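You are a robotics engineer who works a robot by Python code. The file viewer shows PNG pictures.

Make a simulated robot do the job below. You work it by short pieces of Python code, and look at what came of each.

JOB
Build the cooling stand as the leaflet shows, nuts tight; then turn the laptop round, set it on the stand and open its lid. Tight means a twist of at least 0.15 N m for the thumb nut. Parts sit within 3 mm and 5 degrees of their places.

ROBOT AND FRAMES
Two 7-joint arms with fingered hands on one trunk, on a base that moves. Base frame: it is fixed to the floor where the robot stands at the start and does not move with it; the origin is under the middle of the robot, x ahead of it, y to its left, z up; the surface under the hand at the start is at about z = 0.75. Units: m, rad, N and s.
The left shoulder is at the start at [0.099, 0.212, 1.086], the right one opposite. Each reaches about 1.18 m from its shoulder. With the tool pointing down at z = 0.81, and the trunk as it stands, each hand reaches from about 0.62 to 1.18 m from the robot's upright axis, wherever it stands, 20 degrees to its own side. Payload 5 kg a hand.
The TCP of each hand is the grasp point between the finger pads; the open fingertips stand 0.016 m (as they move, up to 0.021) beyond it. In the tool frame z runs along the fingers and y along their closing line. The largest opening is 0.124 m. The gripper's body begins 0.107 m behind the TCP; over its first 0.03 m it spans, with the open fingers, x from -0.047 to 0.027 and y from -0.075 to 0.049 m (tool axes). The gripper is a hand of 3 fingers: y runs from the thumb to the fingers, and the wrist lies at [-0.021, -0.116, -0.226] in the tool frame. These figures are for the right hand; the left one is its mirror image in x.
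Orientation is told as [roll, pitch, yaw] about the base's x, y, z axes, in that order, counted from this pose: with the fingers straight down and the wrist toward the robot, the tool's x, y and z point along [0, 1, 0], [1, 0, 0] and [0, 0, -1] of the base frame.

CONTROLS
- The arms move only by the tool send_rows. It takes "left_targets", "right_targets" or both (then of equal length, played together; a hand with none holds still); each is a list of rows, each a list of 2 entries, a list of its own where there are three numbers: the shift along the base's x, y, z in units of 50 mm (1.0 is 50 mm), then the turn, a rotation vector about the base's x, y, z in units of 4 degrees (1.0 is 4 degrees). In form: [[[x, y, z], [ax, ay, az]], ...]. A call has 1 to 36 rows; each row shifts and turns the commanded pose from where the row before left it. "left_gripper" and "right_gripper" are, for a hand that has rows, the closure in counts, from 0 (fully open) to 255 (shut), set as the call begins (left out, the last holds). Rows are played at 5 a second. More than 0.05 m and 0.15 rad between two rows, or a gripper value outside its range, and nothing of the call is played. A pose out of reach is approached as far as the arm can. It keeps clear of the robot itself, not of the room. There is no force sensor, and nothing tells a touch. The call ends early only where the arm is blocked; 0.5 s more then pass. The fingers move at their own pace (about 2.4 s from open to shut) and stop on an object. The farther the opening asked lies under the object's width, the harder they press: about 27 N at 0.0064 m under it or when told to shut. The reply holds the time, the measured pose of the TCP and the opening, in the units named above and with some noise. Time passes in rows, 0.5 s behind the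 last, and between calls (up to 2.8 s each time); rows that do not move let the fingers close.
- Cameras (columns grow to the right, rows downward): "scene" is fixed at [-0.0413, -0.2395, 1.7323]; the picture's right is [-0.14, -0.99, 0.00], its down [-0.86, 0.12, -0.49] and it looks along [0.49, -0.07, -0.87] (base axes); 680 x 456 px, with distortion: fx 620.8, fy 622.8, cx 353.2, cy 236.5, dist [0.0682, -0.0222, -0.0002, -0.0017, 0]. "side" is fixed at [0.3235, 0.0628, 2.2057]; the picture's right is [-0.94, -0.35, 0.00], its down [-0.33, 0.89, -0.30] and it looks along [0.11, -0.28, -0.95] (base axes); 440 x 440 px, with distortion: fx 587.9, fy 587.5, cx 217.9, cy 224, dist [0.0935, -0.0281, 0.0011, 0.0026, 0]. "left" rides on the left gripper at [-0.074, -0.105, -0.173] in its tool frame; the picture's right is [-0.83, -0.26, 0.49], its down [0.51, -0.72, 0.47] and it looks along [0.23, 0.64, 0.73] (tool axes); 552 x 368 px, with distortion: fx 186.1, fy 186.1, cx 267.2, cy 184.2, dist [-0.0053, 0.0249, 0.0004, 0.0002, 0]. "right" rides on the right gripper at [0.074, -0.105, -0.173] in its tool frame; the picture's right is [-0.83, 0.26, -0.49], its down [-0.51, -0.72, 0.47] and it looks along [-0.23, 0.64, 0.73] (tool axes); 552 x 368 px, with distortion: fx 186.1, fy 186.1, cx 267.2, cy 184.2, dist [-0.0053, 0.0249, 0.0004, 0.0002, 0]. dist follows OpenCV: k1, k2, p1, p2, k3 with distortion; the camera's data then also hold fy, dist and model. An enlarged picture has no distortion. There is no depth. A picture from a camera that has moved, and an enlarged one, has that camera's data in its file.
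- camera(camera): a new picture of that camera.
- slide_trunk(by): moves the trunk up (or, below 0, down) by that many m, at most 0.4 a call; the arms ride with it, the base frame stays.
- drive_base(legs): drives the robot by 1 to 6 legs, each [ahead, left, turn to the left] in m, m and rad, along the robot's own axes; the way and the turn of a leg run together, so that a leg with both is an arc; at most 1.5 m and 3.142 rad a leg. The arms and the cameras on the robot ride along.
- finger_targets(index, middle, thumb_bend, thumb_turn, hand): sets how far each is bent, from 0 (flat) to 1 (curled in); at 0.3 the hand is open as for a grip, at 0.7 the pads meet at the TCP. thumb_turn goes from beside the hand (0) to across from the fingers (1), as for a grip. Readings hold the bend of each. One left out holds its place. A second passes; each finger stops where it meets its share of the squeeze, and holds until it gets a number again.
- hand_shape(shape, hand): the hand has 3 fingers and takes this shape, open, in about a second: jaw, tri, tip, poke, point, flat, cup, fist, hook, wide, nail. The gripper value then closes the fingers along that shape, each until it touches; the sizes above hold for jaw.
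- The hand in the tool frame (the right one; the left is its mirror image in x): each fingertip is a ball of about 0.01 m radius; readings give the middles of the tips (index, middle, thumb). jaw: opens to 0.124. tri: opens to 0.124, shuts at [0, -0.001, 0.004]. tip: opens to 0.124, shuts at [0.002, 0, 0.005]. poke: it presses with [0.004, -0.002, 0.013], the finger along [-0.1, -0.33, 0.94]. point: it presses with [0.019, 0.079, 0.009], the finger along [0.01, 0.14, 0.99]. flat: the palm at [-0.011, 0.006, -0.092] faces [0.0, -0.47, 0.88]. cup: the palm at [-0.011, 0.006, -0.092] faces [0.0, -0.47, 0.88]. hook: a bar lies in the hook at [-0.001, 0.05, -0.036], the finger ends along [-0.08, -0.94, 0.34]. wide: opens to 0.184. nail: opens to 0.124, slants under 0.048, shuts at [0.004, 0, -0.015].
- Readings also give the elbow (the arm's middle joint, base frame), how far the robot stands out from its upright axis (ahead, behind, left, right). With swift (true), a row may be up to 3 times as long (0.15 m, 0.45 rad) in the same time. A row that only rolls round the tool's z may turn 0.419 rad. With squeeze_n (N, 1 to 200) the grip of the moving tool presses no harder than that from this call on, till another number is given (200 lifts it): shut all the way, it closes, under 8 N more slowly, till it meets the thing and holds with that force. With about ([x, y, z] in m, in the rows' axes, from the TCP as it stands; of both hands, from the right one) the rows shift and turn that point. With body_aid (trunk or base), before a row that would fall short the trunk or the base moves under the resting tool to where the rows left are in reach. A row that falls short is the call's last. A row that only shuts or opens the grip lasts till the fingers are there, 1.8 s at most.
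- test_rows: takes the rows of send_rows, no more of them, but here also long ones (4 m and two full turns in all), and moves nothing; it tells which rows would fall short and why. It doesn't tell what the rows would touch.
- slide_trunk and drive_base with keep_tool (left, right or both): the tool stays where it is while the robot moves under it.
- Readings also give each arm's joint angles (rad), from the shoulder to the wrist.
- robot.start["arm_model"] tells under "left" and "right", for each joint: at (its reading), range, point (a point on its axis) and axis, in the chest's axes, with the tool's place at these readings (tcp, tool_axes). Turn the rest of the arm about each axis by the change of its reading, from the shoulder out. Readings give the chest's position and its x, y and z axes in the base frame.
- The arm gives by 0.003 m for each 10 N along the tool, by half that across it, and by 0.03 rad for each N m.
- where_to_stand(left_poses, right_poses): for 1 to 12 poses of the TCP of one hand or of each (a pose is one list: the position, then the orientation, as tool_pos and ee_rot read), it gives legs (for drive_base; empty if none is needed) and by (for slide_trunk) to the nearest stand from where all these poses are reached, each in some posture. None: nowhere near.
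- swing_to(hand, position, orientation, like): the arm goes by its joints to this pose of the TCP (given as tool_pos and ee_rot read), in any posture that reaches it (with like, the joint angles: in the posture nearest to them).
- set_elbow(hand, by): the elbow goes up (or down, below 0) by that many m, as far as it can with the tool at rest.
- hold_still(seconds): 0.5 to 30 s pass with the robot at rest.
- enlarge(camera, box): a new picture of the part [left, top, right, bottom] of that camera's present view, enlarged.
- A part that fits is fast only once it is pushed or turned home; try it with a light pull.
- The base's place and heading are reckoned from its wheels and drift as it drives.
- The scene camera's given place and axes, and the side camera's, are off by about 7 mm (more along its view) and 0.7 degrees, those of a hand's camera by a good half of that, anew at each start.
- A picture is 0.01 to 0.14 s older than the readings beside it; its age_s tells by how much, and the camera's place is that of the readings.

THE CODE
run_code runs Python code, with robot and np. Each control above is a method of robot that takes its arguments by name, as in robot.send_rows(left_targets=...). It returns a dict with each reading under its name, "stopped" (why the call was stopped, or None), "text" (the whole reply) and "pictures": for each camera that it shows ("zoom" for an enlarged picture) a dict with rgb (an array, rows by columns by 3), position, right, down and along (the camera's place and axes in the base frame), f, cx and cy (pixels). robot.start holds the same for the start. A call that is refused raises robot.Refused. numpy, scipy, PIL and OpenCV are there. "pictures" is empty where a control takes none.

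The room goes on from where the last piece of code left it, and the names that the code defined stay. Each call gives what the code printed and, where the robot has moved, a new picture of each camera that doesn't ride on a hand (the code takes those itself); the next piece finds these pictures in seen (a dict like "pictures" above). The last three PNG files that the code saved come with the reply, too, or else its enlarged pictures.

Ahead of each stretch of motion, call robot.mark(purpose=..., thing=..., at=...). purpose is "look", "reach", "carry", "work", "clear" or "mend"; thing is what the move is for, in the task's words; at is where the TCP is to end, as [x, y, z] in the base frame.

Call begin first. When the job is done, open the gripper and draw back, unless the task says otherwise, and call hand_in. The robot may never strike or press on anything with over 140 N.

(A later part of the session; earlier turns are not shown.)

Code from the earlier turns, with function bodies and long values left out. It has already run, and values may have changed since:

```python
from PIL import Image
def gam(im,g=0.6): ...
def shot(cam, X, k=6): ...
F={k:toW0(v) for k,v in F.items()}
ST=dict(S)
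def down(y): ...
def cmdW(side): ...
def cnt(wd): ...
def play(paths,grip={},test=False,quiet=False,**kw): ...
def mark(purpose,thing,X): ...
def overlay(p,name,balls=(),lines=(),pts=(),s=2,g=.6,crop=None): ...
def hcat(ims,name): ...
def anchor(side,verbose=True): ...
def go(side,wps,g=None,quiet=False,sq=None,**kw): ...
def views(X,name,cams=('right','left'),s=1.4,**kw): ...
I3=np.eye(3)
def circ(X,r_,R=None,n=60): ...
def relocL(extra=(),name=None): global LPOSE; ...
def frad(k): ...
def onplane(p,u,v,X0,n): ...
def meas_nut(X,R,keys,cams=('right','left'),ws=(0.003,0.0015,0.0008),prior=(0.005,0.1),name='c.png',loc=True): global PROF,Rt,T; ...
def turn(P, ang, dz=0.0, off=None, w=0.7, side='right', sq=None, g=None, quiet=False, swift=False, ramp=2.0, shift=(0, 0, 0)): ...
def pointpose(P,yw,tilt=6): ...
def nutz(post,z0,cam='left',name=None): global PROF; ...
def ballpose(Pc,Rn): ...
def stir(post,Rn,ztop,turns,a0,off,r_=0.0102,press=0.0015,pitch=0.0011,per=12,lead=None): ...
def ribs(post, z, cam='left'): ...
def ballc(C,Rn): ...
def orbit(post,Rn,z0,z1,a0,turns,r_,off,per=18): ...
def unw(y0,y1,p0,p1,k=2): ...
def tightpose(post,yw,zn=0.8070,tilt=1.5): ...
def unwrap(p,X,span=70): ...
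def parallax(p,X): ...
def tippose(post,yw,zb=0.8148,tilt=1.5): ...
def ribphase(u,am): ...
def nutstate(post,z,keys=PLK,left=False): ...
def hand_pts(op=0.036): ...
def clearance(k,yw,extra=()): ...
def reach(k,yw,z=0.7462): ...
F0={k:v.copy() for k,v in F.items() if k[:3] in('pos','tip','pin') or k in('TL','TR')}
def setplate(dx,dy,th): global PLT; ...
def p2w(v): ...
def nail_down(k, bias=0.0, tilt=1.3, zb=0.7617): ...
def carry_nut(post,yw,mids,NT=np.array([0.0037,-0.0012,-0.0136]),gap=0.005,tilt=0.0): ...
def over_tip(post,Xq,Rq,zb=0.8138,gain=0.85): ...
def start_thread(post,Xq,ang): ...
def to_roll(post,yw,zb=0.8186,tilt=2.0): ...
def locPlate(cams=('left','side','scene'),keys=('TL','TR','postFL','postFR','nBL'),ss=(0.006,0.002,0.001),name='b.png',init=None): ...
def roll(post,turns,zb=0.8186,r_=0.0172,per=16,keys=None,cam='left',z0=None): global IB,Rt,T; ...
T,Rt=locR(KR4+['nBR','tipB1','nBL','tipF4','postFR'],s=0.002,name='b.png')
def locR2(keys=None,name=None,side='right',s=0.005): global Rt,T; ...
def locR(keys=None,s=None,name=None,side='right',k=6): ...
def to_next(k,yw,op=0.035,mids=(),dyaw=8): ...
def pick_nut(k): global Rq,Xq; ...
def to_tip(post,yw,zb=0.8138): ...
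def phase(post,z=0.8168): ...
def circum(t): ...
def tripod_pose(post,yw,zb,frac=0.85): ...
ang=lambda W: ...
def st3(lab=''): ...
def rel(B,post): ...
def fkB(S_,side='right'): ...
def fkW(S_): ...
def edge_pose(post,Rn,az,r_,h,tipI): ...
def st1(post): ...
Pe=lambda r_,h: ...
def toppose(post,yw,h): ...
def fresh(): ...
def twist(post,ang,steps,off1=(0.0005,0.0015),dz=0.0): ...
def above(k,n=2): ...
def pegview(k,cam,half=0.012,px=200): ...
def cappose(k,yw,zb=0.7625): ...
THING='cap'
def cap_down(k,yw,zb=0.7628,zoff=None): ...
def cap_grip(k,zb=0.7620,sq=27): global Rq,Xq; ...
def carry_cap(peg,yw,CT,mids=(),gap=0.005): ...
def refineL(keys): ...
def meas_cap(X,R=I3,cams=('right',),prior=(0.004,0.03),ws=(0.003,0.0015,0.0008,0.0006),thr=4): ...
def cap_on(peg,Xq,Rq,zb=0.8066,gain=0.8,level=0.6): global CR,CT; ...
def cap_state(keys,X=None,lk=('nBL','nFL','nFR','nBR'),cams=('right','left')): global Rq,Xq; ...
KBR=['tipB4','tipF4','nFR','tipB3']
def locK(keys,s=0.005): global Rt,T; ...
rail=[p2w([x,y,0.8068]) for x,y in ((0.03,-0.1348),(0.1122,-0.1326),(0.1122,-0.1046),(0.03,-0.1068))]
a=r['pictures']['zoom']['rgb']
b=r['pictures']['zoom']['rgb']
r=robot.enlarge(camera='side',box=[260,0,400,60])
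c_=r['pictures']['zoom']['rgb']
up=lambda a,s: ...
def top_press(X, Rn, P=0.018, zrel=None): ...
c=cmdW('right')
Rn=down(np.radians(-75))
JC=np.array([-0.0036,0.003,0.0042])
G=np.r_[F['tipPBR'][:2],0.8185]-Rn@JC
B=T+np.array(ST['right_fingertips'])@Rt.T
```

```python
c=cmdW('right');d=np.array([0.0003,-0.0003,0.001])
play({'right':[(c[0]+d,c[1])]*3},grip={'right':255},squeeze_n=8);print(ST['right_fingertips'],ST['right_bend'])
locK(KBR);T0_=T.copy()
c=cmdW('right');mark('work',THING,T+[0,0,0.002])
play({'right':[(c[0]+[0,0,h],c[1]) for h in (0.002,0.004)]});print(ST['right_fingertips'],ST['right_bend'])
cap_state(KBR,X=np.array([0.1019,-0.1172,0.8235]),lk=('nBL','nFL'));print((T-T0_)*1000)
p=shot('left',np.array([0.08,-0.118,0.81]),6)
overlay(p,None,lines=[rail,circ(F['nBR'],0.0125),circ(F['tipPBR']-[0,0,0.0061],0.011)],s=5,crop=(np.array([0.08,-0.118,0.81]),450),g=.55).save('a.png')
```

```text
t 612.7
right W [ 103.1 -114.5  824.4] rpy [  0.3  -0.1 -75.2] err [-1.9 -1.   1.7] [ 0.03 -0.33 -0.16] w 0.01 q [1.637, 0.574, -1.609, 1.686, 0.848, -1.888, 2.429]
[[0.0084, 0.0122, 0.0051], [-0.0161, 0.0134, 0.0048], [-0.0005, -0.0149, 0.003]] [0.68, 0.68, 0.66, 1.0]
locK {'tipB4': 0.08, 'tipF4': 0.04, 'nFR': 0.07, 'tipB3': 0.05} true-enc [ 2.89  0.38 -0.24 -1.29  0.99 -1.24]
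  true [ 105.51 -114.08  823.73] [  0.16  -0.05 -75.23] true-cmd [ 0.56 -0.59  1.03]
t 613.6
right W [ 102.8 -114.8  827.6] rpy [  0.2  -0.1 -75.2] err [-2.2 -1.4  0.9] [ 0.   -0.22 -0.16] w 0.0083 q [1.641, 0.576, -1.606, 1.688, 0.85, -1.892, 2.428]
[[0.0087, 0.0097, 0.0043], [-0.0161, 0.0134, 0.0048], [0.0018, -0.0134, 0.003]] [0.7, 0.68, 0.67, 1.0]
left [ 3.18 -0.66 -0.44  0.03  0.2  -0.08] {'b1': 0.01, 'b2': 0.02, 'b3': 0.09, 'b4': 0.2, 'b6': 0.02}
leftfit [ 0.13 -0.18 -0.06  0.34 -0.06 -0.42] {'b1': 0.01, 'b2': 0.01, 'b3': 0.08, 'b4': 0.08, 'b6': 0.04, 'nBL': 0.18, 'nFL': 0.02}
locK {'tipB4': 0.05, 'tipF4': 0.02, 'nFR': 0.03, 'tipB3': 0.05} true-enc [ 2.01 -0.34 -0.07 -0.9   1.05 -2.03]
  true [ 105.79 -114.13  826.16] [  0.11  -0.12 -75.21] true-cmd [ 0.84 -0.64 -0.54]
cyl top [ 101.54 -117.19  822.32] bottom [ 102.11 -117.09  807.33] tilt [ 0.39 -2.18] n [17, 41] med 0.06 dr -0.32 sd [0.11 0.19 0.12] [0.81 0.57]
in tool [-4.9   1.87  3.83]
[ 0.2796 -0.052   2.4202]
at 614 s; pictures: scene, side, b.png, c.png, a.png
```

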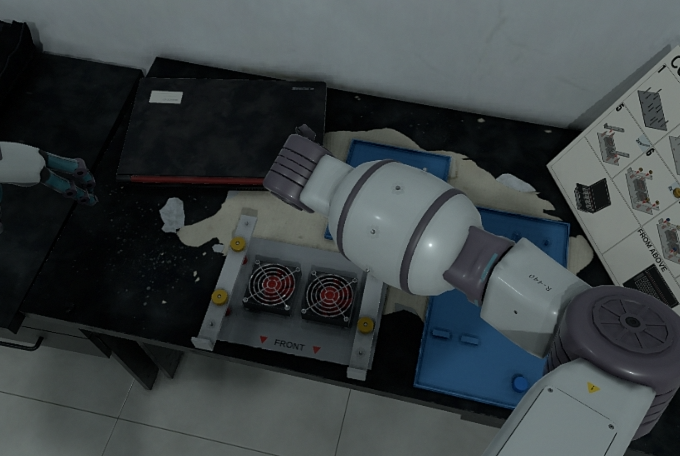

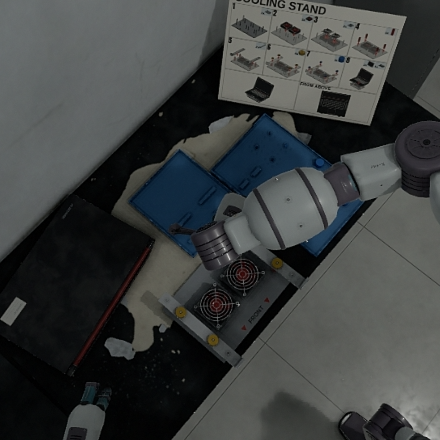

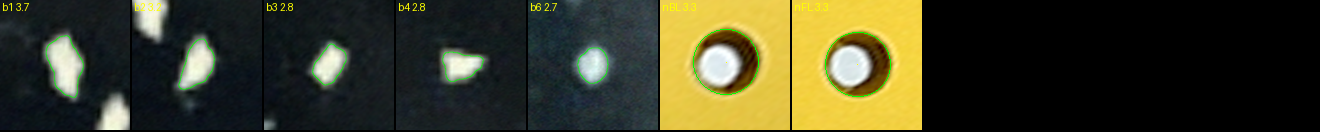

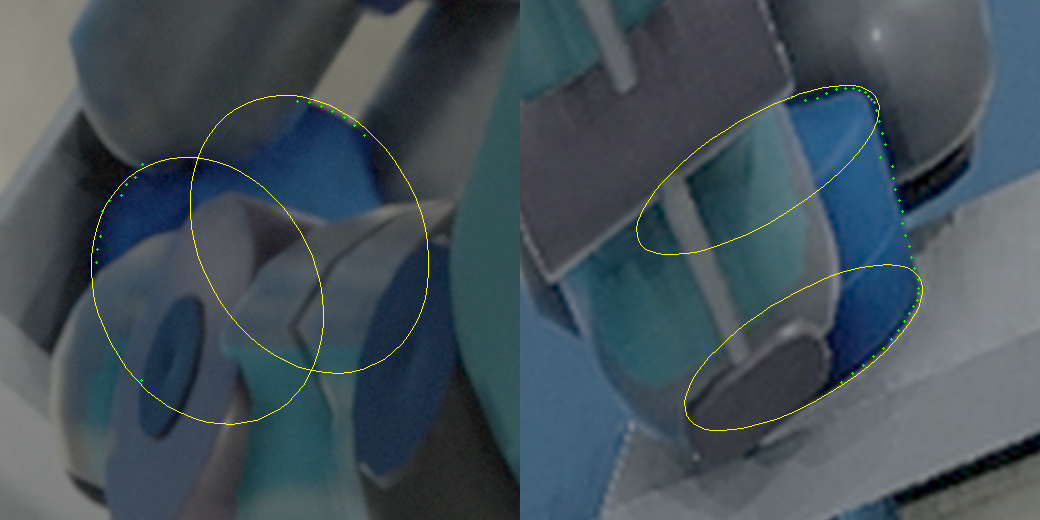

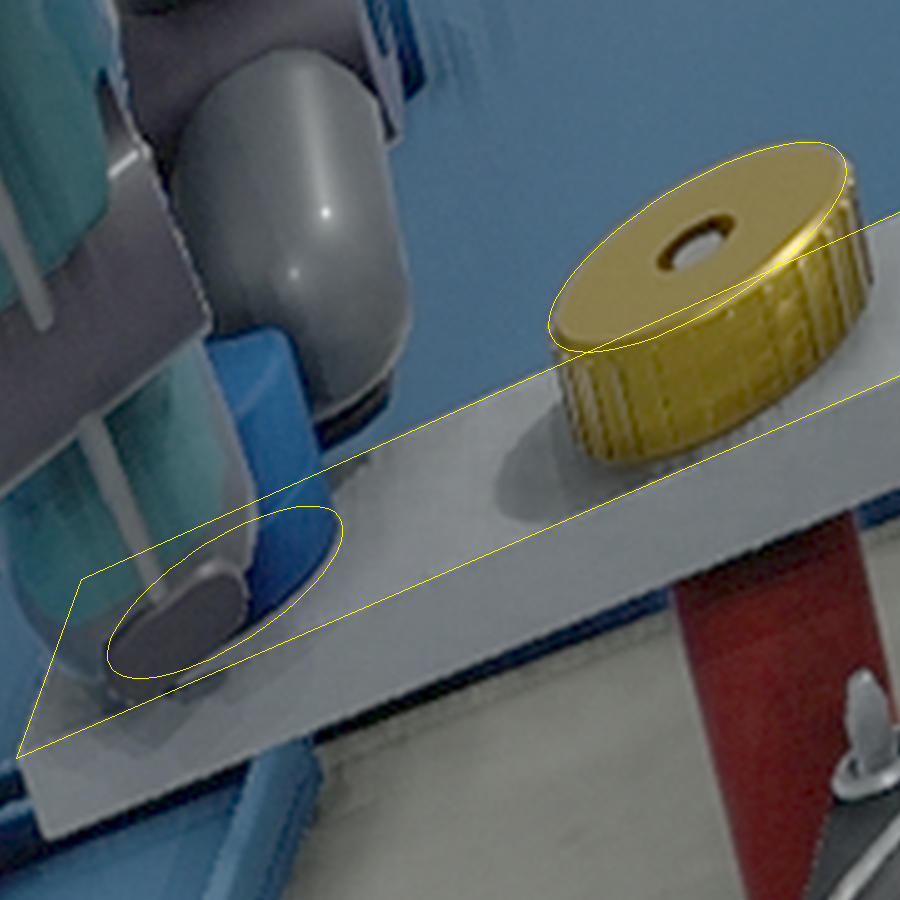

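```python
def to_cap(k,yw,mids=(),up=0.03,dyaw=0):
    anchor('right',False);c=cmdW('right')
    mark('clear',THING,c[0]+[0,0,up])
    play({'right':[(c[0]+[0,0,h*up],c[1]) for h in (0,0.1,0.45,1)]},grip={'right':cnt(0.028)},squeeze_n=20,quiet=True)
    G,Rg=cappose(k,yw);c=cmdW('right')
    mark('reach',THING,G)
    go('right',list(mids)+[(G+[0,0.015,0.08],Rg,0.04),(G+[0,0,0.024],Rg)],v=0.22,w=0.72)
    locR2(name='b.png');tips=np.array(ST['right_fingertips']);B=T+tips@Rt.T;print((B*1000).round(1),circum(B))
    views(F[k],'a.png',cams=('right',),k=4,s=1.6,balls=[(b,0.009) for b in B])
JC=np.array([-0.0036,0.0015,0.0045])
F0.pop('tipPBR',None);PBR=F.pop('tipPBR')
to_cap('c2',30)
```

```text
t 619.6
right W [  62.5 -352.6  794.9] rpy [ 0.3  0.1 30.3] err [-3.3 -0.8  3.9] [0.23 0.24 0.27] w 0.028 q [1.927, 1.227, -2.075, 1.742, 1.419, -0.387, 0.051]
locR2 ['c3', 'c4', 'postBR', 'postFR', 'nBR', 'nFR'] true-enc [ 0.33  0.77 -1.5   0.86  1.18  1.17]
  true [  65.   -352.5   792.28] [ 0.34  0.11 30.23] true-cmd [-0.79 -0.72  1.28] [0.24 0.27 0.23]
[[  80.7 -333.4  787.4]
 [  93.7 -354.6  786.8]
 [  44.  -364.2  788.8]] (array([ 0.0681, -0.3556,  0.7877]), np.float64(0.025561158156301687))
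at 620 s; pictures: scene, side, b.png, a.png
```

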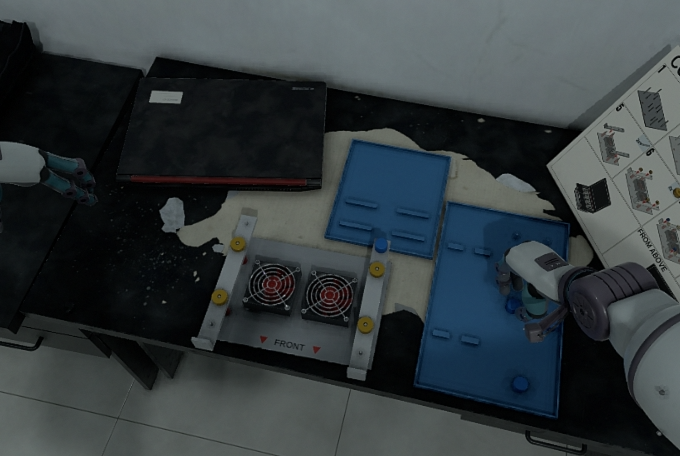

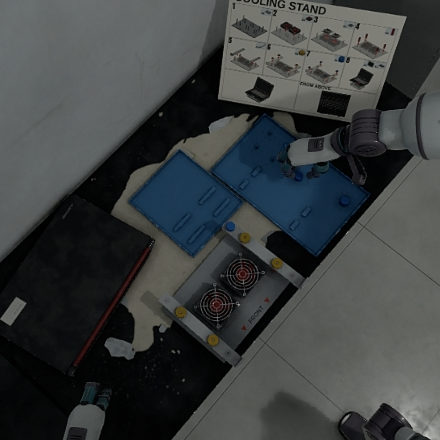

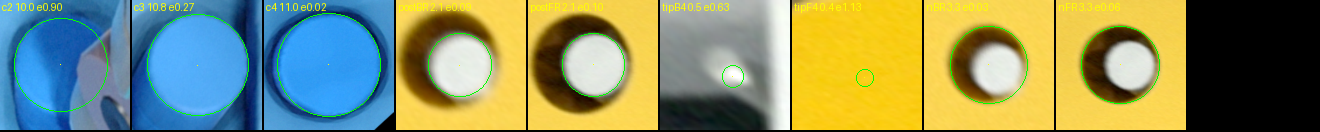

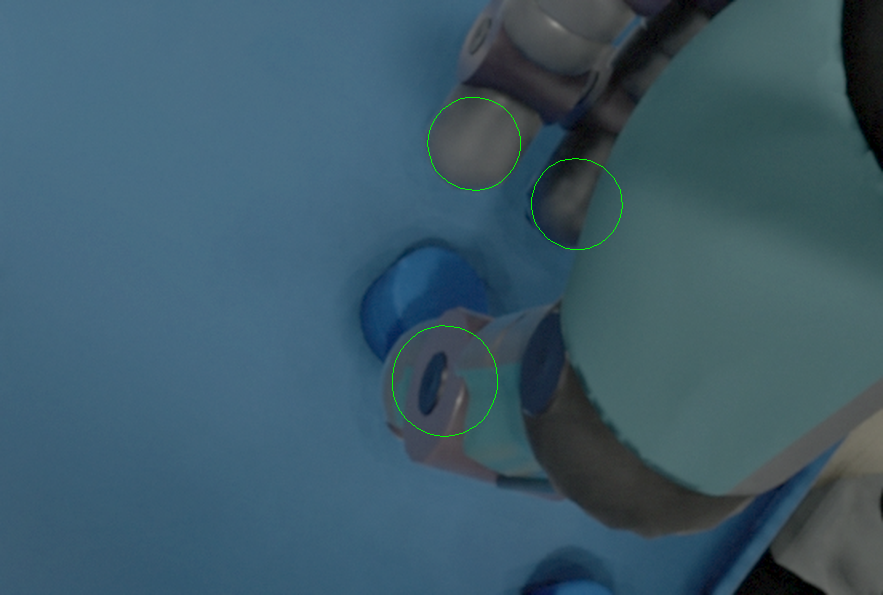

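```python
cap_down('c2',30,zb=0.7620,zoff=-0.0003)
X0,cc=cap_grip('c2',zb=0.7624)
CT=Rt.T@(np.r_[cc[:2],0.7652]-T);print(CT)
```

```text
locR2 ['c2', 'c3', 'c4', 'postBR', 'nBR'] true-enc [ 1.64 -0.14 -0.15  0.53  1.29  1.17]
  true [  65.98 -351.21  766.27] [-0.14  0.32 30.18] true-cmd [0.31 0.69 0.07] [-0.28  0.21  0.18]
[[  81.7 -332.1  761.2]
 [  94.6 -353.4  760.9]
 [  45.  -362.9  762.9]] (array([ 0.0691, -0.3544,  0.7617]), np.float64(0.025559747144518197))
t 621.9
right W [  65.7 -352.4  767.3] rpy [-0.2  0.3 29.8] err [ 0.  -0.5  1.1] [-0.3   0.13 -0.25] w 0.0135 q [1.878, 1.201, -2.07, 1.716, 1.346, -0.351, 0.115]
[[0.0092, 0.0137, 0.0036], [-0.0156, 0.0158, 0.005], [0.0007, -0.0165, 0.0031]] [0.69, 0.66, 0.66, 1.0]
locR2 ['c3', 'c4', 'postBR', 'nBR'] true-enc [ 0.15  0.01 -0.26  0.23  1.4   0.19]
  true [  65.68 -351.23  766.4 ] [-0.19  0.24 29.68] true-cmd [0.01 0.67 0.2 ] [-0.29  0.11 -0.32]
[[  73.  -336.5  762.7]
 [  87.1 -357.   761.4]
 [  51.  -358.8  763.4]] [  68.9 -354.4  762.5] 0.01841955799821175
[-0.0044  0.0012  0.0012]
at 622 s; pictures: scene, side, 3294_zoom.png, 3295_zoom.png, 3296_zoom.png
```

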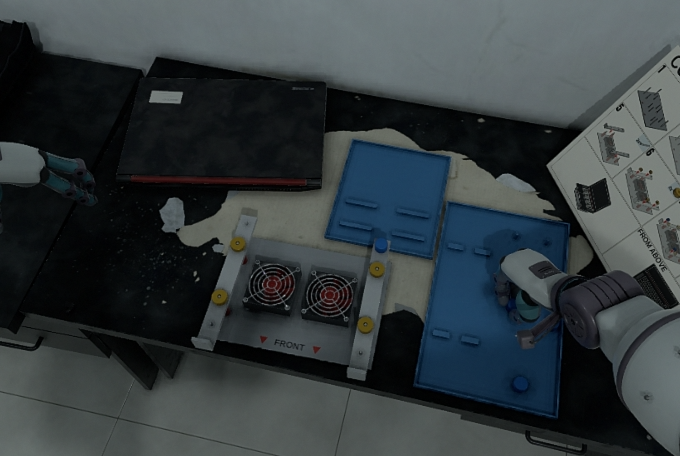

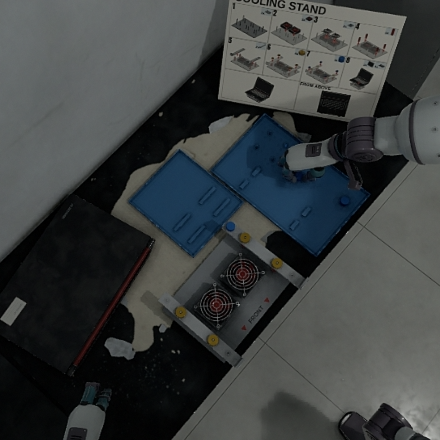

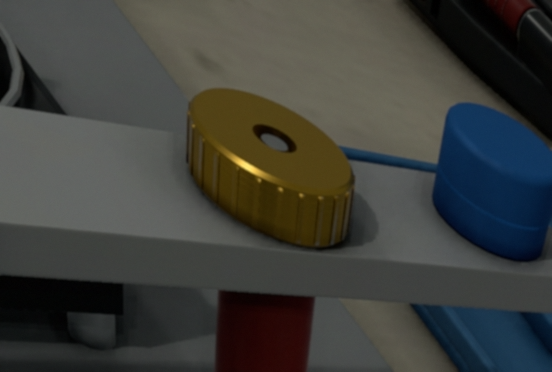

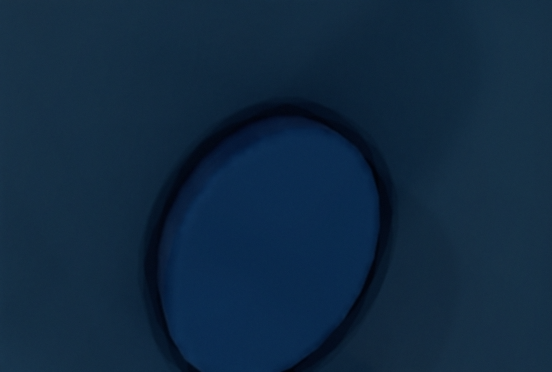

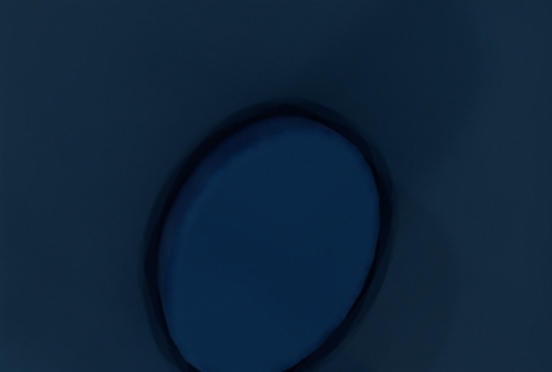

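```python
carry_cap('tipPBL',50,CT,mids=[(np.array([0.08,-0.24,0.862]),down(np.radians(36)),0.05)])
relocL();refineL(('nBL','nFL'));locR2();print(F['tipPBL'])
Xq,Rq=meas_cap(T+Rt@CT,I3,cams=('right','left'),prior=(0.003,0.05),ws=(0.002,0.001,0.0008,0.0006))
```

```text
t 626.0
right W [ 90.7 123.8 834.6] rpy [-0.1 -0.2 49.7] err [-1.1  1.3  0.5] [ 0.06 -0.18 -0.31] w 0.0121 q [1.854, 0.511, -1.887, 1.735, 0.995, -0.654, 0.653]
[[0.0092, 0.0137, 0.0036], [-0.0158, 0.0149, 0.0059], [0.0015, -0.0155, 0.0022]] [0.7, 0.66, 0.66, 1.0]
left [ 0.01 -0.62 -0.03 -0.12  0.1  -0.08] {'b1': 0.02, 'b2': 0.02, 'b3': 0.05, 'b4': 0.08, 'b6': 0.03}
leftfit [ 0.   -0.02  0.13  0.48 -0.34 -0.54] {'b1': 0.03, 'b2': 0.02, 'b3': 0.09, 'b4': 0.1, 'b6': 0.04, 'nBL': 0.23, 'nFL': 0.01}
locR2 ['postBL', 'postFL', 'tipB2', 'tipF1', 'b1', 'b2', 'b3', 'b4', 'b5', 'b6', 'nBL', 'nFL'] true-enc [-0.28  0.15 -1.16  0.74 -0.92 -1.52]
  true [ 90.93 123.19 833.29] [-0.23 -0.15 49.73] true-cmd [-0.9   0.7  -0.82] [-0.03 -0.27 -0.28]
[0.0959 0.1206 0.8129]
cyl top [ 95.51 121.88 832.57] bottom [ 96.21 121.78 817.59] tilt [-0.38 -2.65] n [18, 34] med 0.07 dr -0.35 sd [0.4  0.38 0.19] [1.57 1.23]
in tool [-4.35  1.96  0.74]
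at 626 s; pictures: scene, side, b.png, c.png
```

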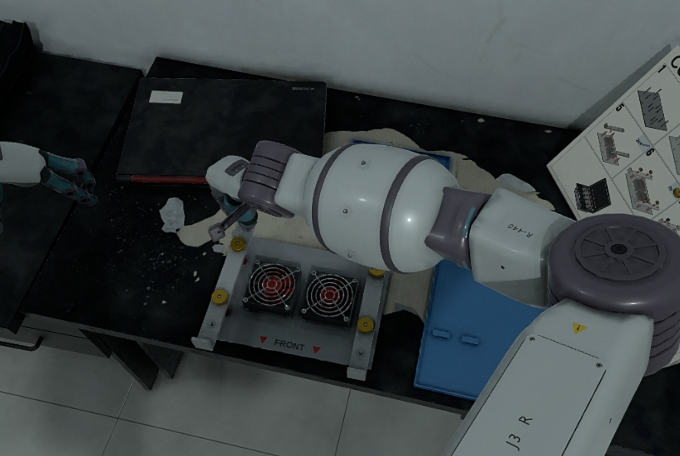

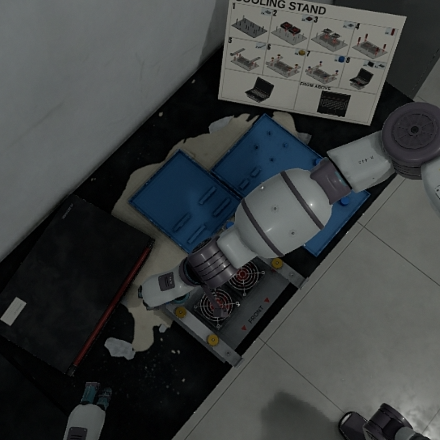

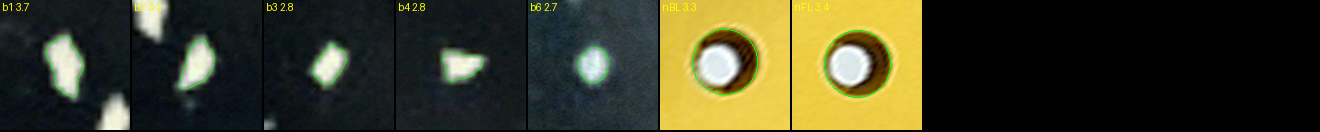

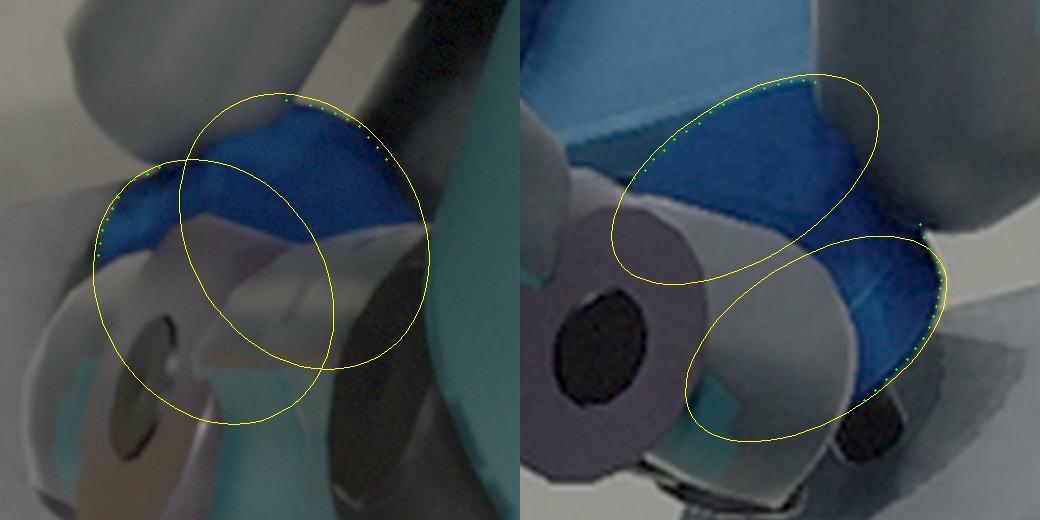

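```python
cap_on('tipPBL',Xq,Rq,zb=0.8052,level=0.3)
PK='tipPBL';Pg=F.pop(PK);F0.pop(PK)
cap_state(None,lk=('nBL','nFL'));print(Pg)
```

```text
t 627.5
right W [ 88.5 122.4 824.6] rpy [ 0.   0.4 49.7] err [-3.4  0.9  2.8] [-0.38 -0.56 -0.25] w 0.0119 q [1.843, 0.504, -1.901, 1.717, 0.997, -0.637, 0.648]
[[0.0083, 0.0097, 0.0033], [-0.0164, 0.0147, 0.0047], [0.0019, -0.0123, 0.0035]] [0.71, 0.67, 0.67, 1.0]
left [-0.15  0.56 -0.26  0.23  0.22  0.03] {'b1': 0.02, 'b2': 0.01, 'b3': 0.05, 'b4': 0.07, 'b6': 0.06}
leftfit [ 0.03 -0.04  0.1   0.37 -0.33 -0.55] {'b1': 0.02, 'b2': 0.03, 'b3': 0.09, 'b4': 0.08, 'b6': 0.04, 'nBL': 0.2, 'nFL': 0.01}
locR2 ['postBL', 'postFL', 'tipB2', 'tipF1', 'b1', 'b2', 'b3', 'b4', 'b5', 'b6', 'nBL', 'nFL'] true-enc [-0.91 -1.2  -0.24  1.28 -1.47 -1.34]
  true [ 90.77 122.52 822.89] [ 0.03  0.23 49.75] true-cmd [-1.07  0.99  1.1 ] [-0.27 -0.62 -0.25]
cyl top [ 95.7  120.64 822.05] bottom [ 96.   120.53 807.05] tilt [-0.42 -1.14] n [13, 14] med 0.04 dr 0.00 sd [0.42 0.35 0.23] [1.68 1.96]
in tool [-4.98  1.75  0.83]
[0.0959 0.1206 0.8129]
at 627 s; pictures: scene, side, b.png, c.png
```

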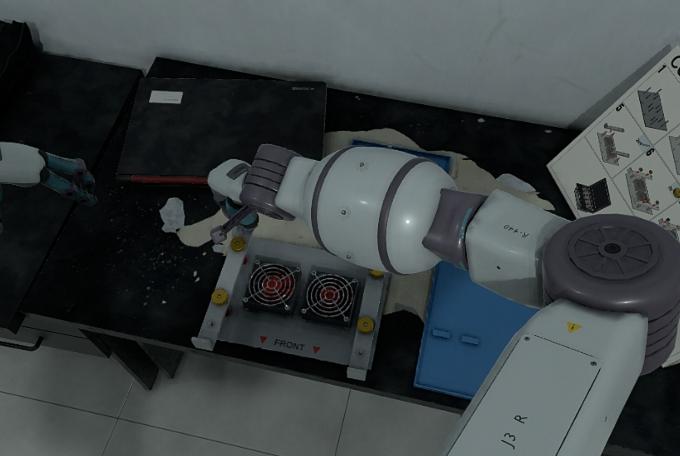

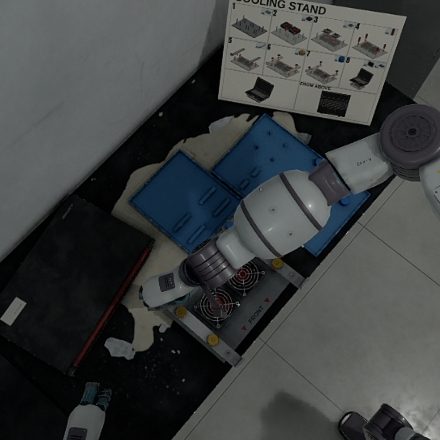

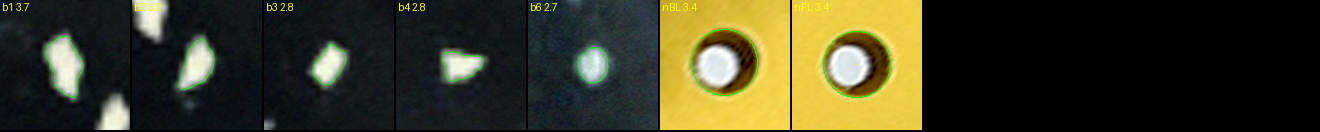

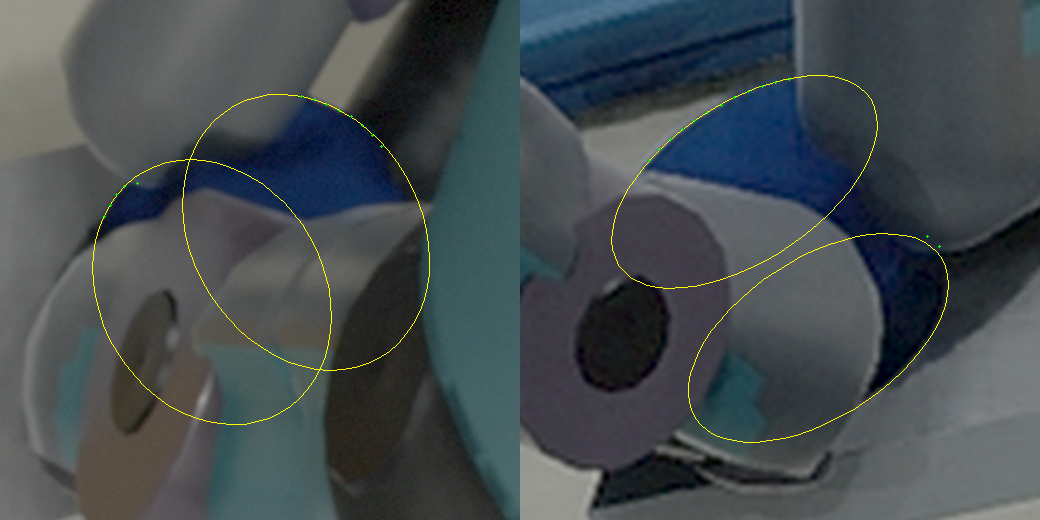

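```python
anchor('right',False)
top_press(Pg,down(np.radians(50)),P=0.017)
locR2();B=T+np.array(ST['right_fingertips'])@Rt.T;print((B*1000).round(1))
relocL();refineL(('nBL','nFL'))
Xq,Rq=meas_cap(np.r_[Pg[:2],0.8219],I3,cams=('right','left'),prior=(np.array([0.001,0.001,0.003]),0.03),ws=(0.002,0.001,0.0008,0.0006))
```

```text
t 631.5
right W [ 92.2 122.9 838.3] rpy [ 0.2  0.2 50.3] err [-1.4 -0.3 19.2] [-0.03  0.34  0.32] w 0.0 q [1.868, 0.499, -1.902, 1.71, 1.052, -0.635, 0.613]
[[0.0092, 0.0083, 0.0043], [-0.0151, 0.0053, 0.003], [-0.0008, -0.0027, 0.0023]] [0.7, 0.71, 0.72, 1.0]
locR2 ['postBL', 'postFL', 'tipB2', 'tipF1', 'b1', 'b2', 'b3', 'b4', 'b5', 'b6', 'nBL', 'nFL'] true-enc [ 0.09  0.82  0.02 -0.03 -1.44  0.17]
  true [ 92.83 123.53 837.61] [ 0.19  0.23 50.21] true-cmd [-0.75  0.27 18.51] [-0.05  0.29  0.21]
[[ 91.1 135.8 833.3]
 [107.8 117.9 834.5]
 [ 91.7 120.9 835.3]]
left [-3.11 -0.33  1.42 -0.29  0.02 -0.28] {'b1': 0.02, 'b2': 0.05, 'b3': 0.02, 'b4': 0.18, 'b6': 0.08}
leftfit [-0.25 -0.56 -0.24  1.31 -1.95 -1.07] {'b1': 0.02, 'b2': 0.06, 'b3': 0.09, 'b4': 0.09, 'b6': 0.06, 'nBL': 0.17, 'nFL': 0.04}
cyl top [ 96.06 121.05 822.1 ] bottom [ 96.07 120.94 807.1 ] tilt [-0.42 -0.01] n [40, 50] med 0.04 dr -0.05 sd [0.11 0.13 0.11] [0.65 0.53]
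in tool [-4.12  0.22 15.5 ]
at 631 s; pictures: scene, side, b.png, c.png
```

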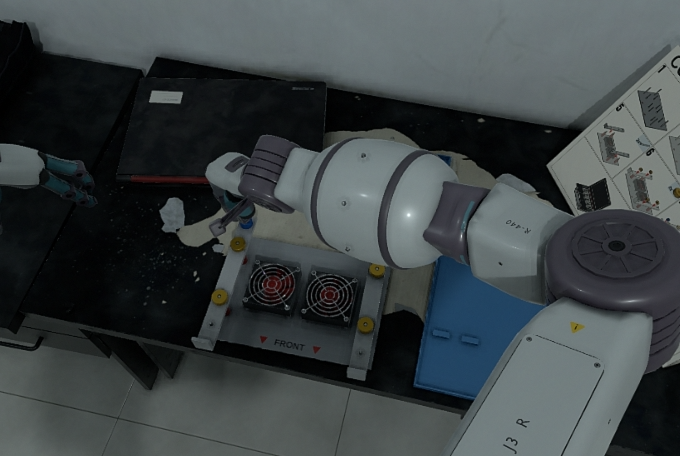

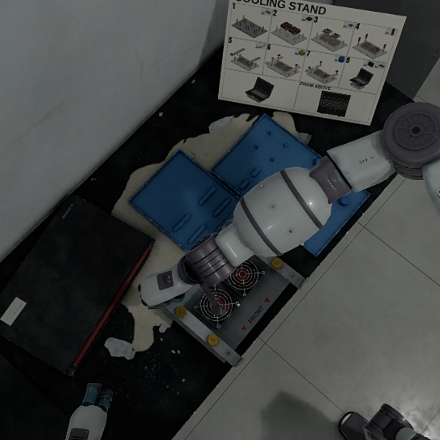

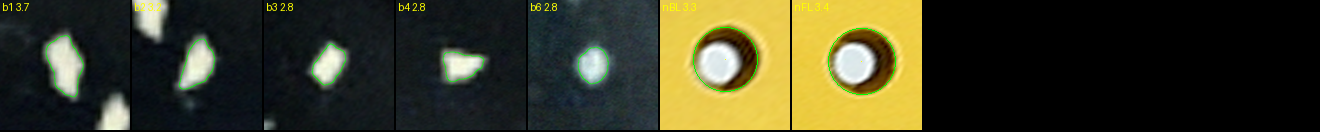

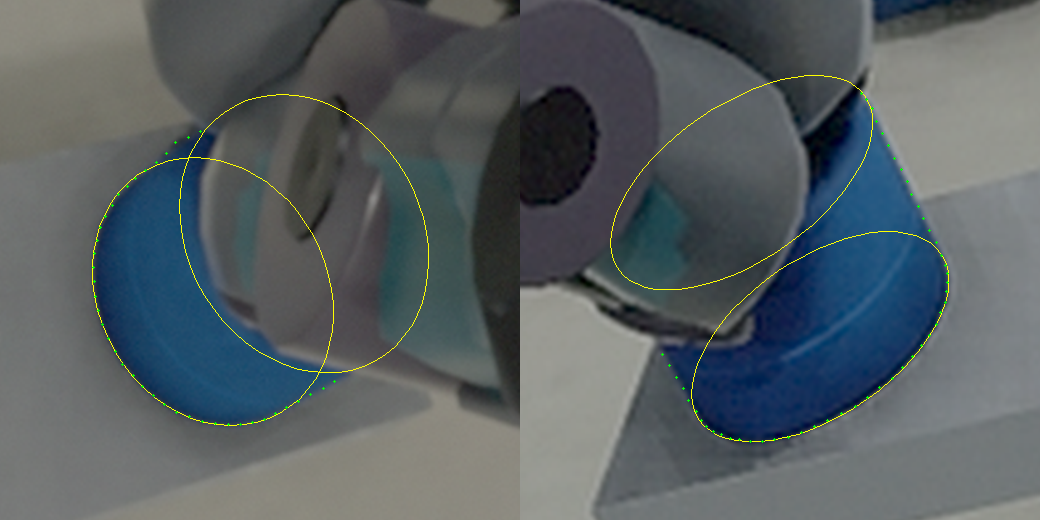

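```python
PBL=Pg.copy()
def from_press(k,yw,mids=()):
    c=cmdW('right');mark('clear',THING,c[0]+[0,0,0.034])
    play({'right':[(c[0]+[0,0,h],c[1]) for h in (0.009,0.021,0.034)]},quiet=True)
    if k is None: return
    G,Rg=cappose(k,yw)
    mark('reach',THING,G)
    go('right',list(mids)+[(G+[0,0.015,0.08],Rg,0.04),(G+[0,0,0.024],Rg)],v=0.23,w=0.72,g=cnt(0.028),sq=20)
    locR2(name='b.png');tips=np.array(ST['right_fingertips']);B=T+tips@Rt.T;print((B*1000).round(1),circum(B))
    views(F[k],'a.png',cams=('right',),k=4,s=1.6,balls=[(b,0.009) for b in B])
from_press('c4',45,mids=[(np.array([0.0,-0.17,0.862]),down(np.radians(47)),0.06)])
```

```text
t 636.3
right W [ -69.7 -377.4  790.1] rpy [ 0.5  0.3 45.1] err [-2.9 -0.6 -0.9] [0.18 0.58 0.05] w 0.027 q [1.918, 1.456, -2.121, 1.911, 1.751, -0.419, -0.585]
locR2 ['c3', 'c4', 'tipB1', 'tipB2', 'tipB3', 'tipF3', 'nBR', 'nFR'] true-enc [ 1.27  1.17 -0.69 -0.22 -0.16  0.38]
  true [ -66.62 -376.52  789.72] [ 0.56  0.16 44.96] true-cmd [ 0.23  0.28 -1.28] [ 0.28  0.51 -0.04]
[[ -56.2 -354.6  784.7]
 [ -38.5 -370.6  784.5]
 [ -83.9 -394.6  786.1]] (array([-0.0627, -0.3797,  0.7851]), np.float64(0.02591337343014881))
at 636 s; pictures: scene, side, b.png, a.png
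```

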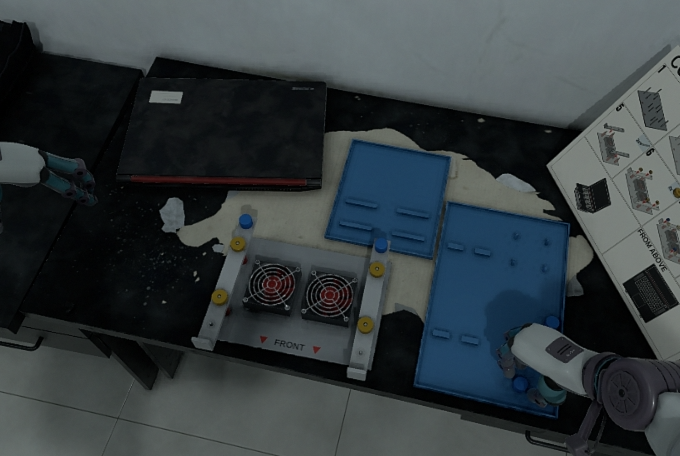

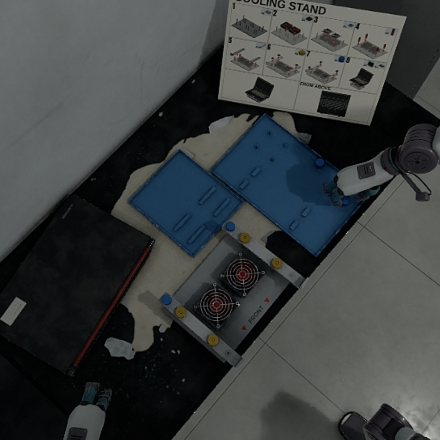

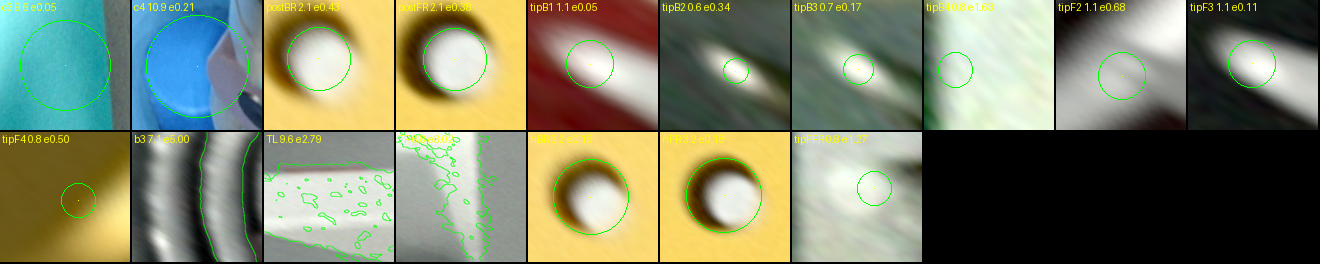

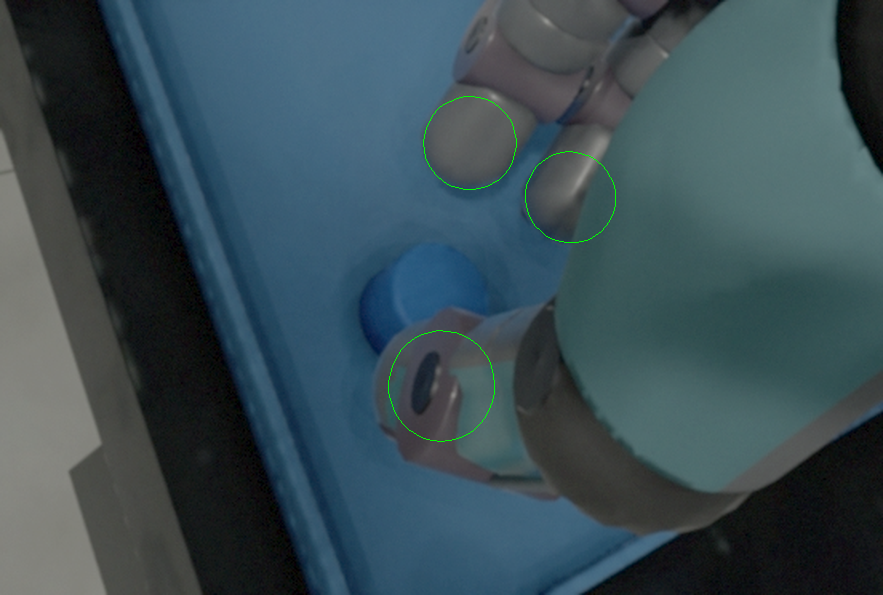

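```python
cap_down('c4',45,zb=0.7622,zoff=0.0003)
X0,cc=cap_grip('c4',zb=0.7622,sq=10)
CT=Rt.T@(np.r_[cc[:2],0.7652]-T);print(CT)
X=np.r_[cc[:2],0.7652];p=shot('right',X,6)
overlay(p,None,lines=[circ(X,0.011),circ(X-[0,0,0.015],0.011)],s=2,crop=(X-[0,0,0.005],300),g=.5).save('a.png')
```

```text
locR2 ['c4', 'postBR', 'postFR', 'tipB3', 'nBR', 'nFR', 'tipPFR'] true-enc [ 0.59  0.29 -0.43  1.14 -0.37 -1.45]
  true [ -66.64 -377.58  767.25] [-0.1   0.07 44.92] true-cmd [ 0.17 -0.82  0.25] [-0.12 -0.03 -0.08]
[[ -56.1 -355.7  762.2]
 [ -38.4 -371.8  762.2]
 [ -83.9 -395.7  763.6]] (array([-0.0627, -0.3808,  0.7627]), np.float64(0.025915943976062967))
t 639.5
right W [ -68.5 -376.4  768.8] rpy [-0.1  0.1 44.9] err [-1.3 -1.6  2.3] [-0.11 -0.03 -0.12] w 0.0107 q [1.874, 1.428, -2.128, 1.89, 1.735, -0.361, -0.585]
[[0.0073, 0.0127, 0.005], [-0.0164, 0.0176, 0.0055], [0.0002, -0.0172, 0.0039]] [0.67, 0.66, 0.66, 1.0]
locR2 ['postBR', 'postFR', 'tipB2', 'tipF3', 'nBR', 'nFR', 'tipPFR'] true-enc [ 0.41 -0.6  -1.11  1.9  -1.48 -3.24]
  true [ -66.91 -374.88  766.  ] [-0.06 -0.12 44.86] true-cmd [ 0.32 -0.09 -0.52] [ 0.05 -0.13 -0.14]
[[ -63.  -360.7  761. ]
 [ -42.9 -374.1  760.6]
 [ -79.2 -386.9  762.1]] [ -61.2 -379.9  761.2] 0.019288296739224435
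[-0.0076  0.0005  0.0008]
at 640 s; pictures: scene, side, a.png
```

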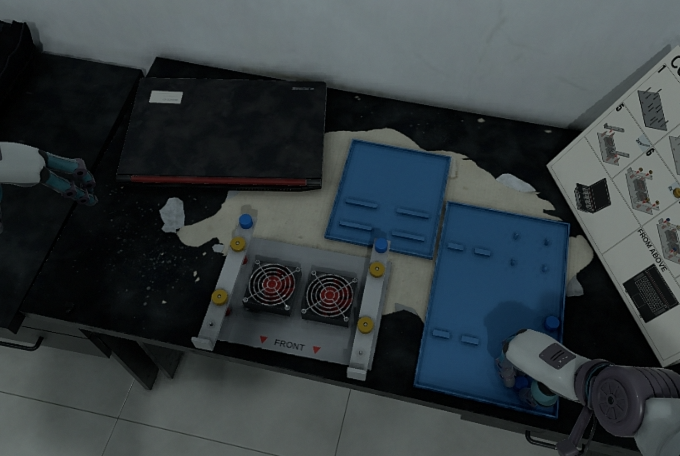

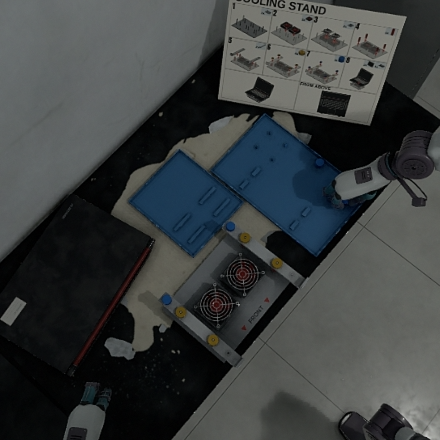

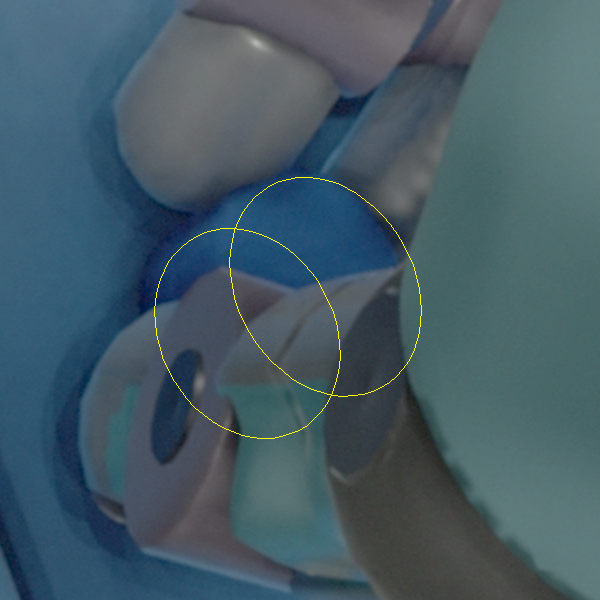

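```python
CT=np.array([-0.006,0.0005,0.001])
carry_cap('tipPFL',62,CT,mids=[(np.array([-0.07,-0.26,0.864]),down(np.radians(50)),0.05)])
relocL();refineL(('nBL','nFL'));locR2();print(F['tipPFL'])
Xq,Rq=meas_cap(T+Rt@CT,I3,cams=('right','left'),prior=(0.003,0.05),ws=(0.003,0.0015,0.0008,0.0006))
```

```text
t 643.6
right W [-101.9  120.8  835.9] rpy [ 0.1 -0.1 62. ] err [-2.4  0.4  2. ] [0.1  0.02 0.01] w 0.0123 q [1.758, 0.642, -1.862, 2.155, 0.763, -0.789, 0.721]
[[0.0086, 0.013, 0.0051], [-0.0145, 0.018, 0.0048], [0.0011, -0.0165, 0.0023]] [0.68, 0.66, 0.66, 1.0]
left [ 3.27  0.14 -0.61  0.21  0.1   0.03] {'b1': 0.01, 'b2': 0.03, 'b3': 0.06, 'b4': 0.23, 'b6': 0.03}
leftfit [ 0.07 -0.3   0.06  0.95 -0.58 -0.8 ] {'b1': 0.03, 'b2': 0.03, 'b3': 0.1, 'b4': 0.11, 'b6': 0.02, 'nBL': 0.2, 'nFL': 0.04}
locR2 ['postFL', 'tipB1', 'tipB2', 'tipB3', 'tipF1', 'tipF2', 'tipF3', 'b4', 'b5', 'b6', 'TL', 'nFL'] true-enc [-0.09 -1.45  0.28  0.67 -1.18 -1.83]
  true [-100.2   120.05  835.25] [ 0.13 -0.01 62.03] true-cmd [-0.74 -0.37  1.35] [0.07 0.11 0.03]
[-0.0939  0.1181  0.8129]
cyl top [-93.85 118.26 834.22] bottom [-95.7  117.88 819.34] tilt [-1.46  7.1 ] n [37, 2] med 0.09 dr 0.01 sd [0.72 0.44 0.33] [2.2  3.23]
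in tool [-6.45  1.39  1.01]
at 644 s; pictures: scene, side, b.png, c.png
```

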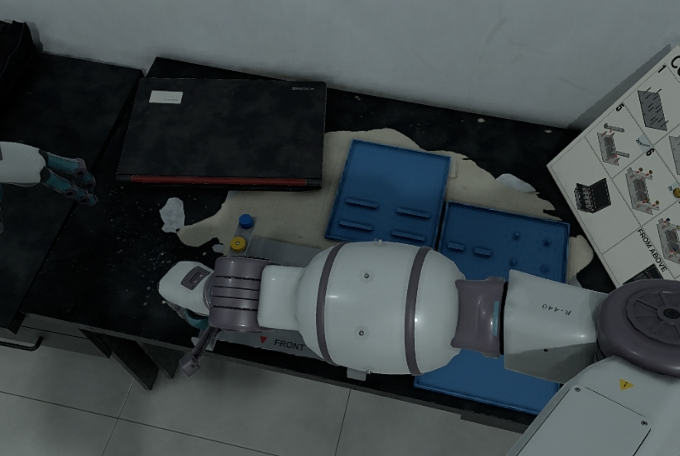

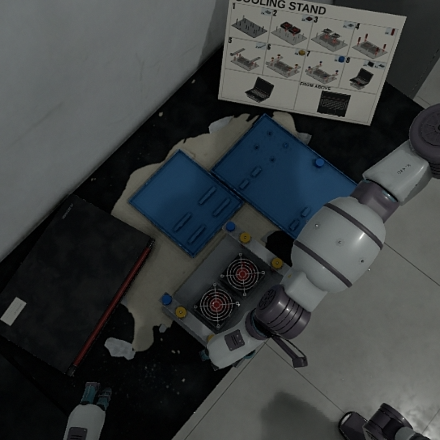

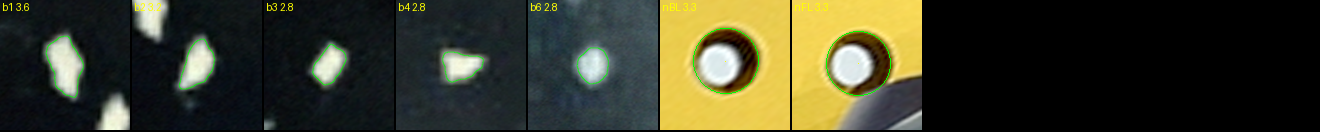

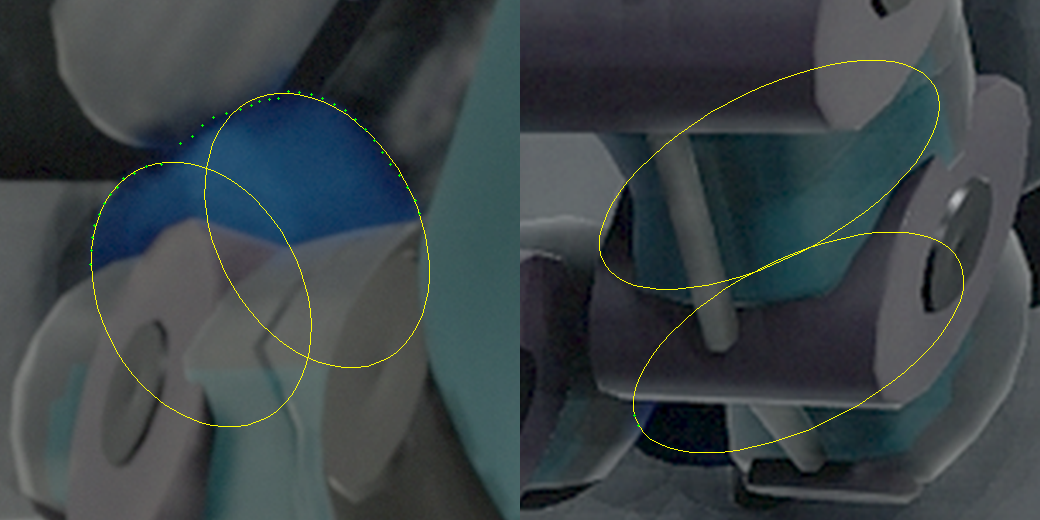

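```python
for pr in (0.005,0.05):
    Xq,Rq=meas_cap(T+Rt@np.array([-0.006,0.001,0.0012]),I3,cams=('right',),prior=(np.array([0.003,0.003,0.0003]),pr),ws=(0.002,0.001,0.0008,0.0006),thr=8)
p=shot('left',Xq-[0,0,0.015],6);Pg=F['tipPFL']
im1=overlay(p,None,lines=[circ(Xq,0.011,Rq),circ(Xq-0.015*Rq[:,2],0.011,Rq),circ(Pg,0.0015),circ(Pg-[0,0,0.0061],0.003)],s=4,crop=(Xq-[0,0,0.015],350),g=.4)
p=shot('right',Xq-[0,0,0.007],6)
im2=overlay(p,None,lines=[],s=5,crop=(Xq-[0,0,0.007],350),g=.5)
hcat([im1,im2],'a.png')
```

```text
cyl top [-94.79 118.46 834.01] bottom [-94.81 118.48 819.01] tilt [0.07 0.08] n [29] med 0.09 dr -0.05 sd [0.23 0.21 0.3 ] [0.31 0.32]
in tool [-5.53  1.13  1.22]
cyl top [-94.05 118.27 834.04] bottom [-95.35 118.28 819.09] tilt [0.02 4.97] n [34] med 0.08 dr -0.01 sd [0.56 0.26 0.3 ] [1.76 3.35]
in tool [-6.27  1.31  1.2 ]
at 644 s; pictures: c.png, a.png
```

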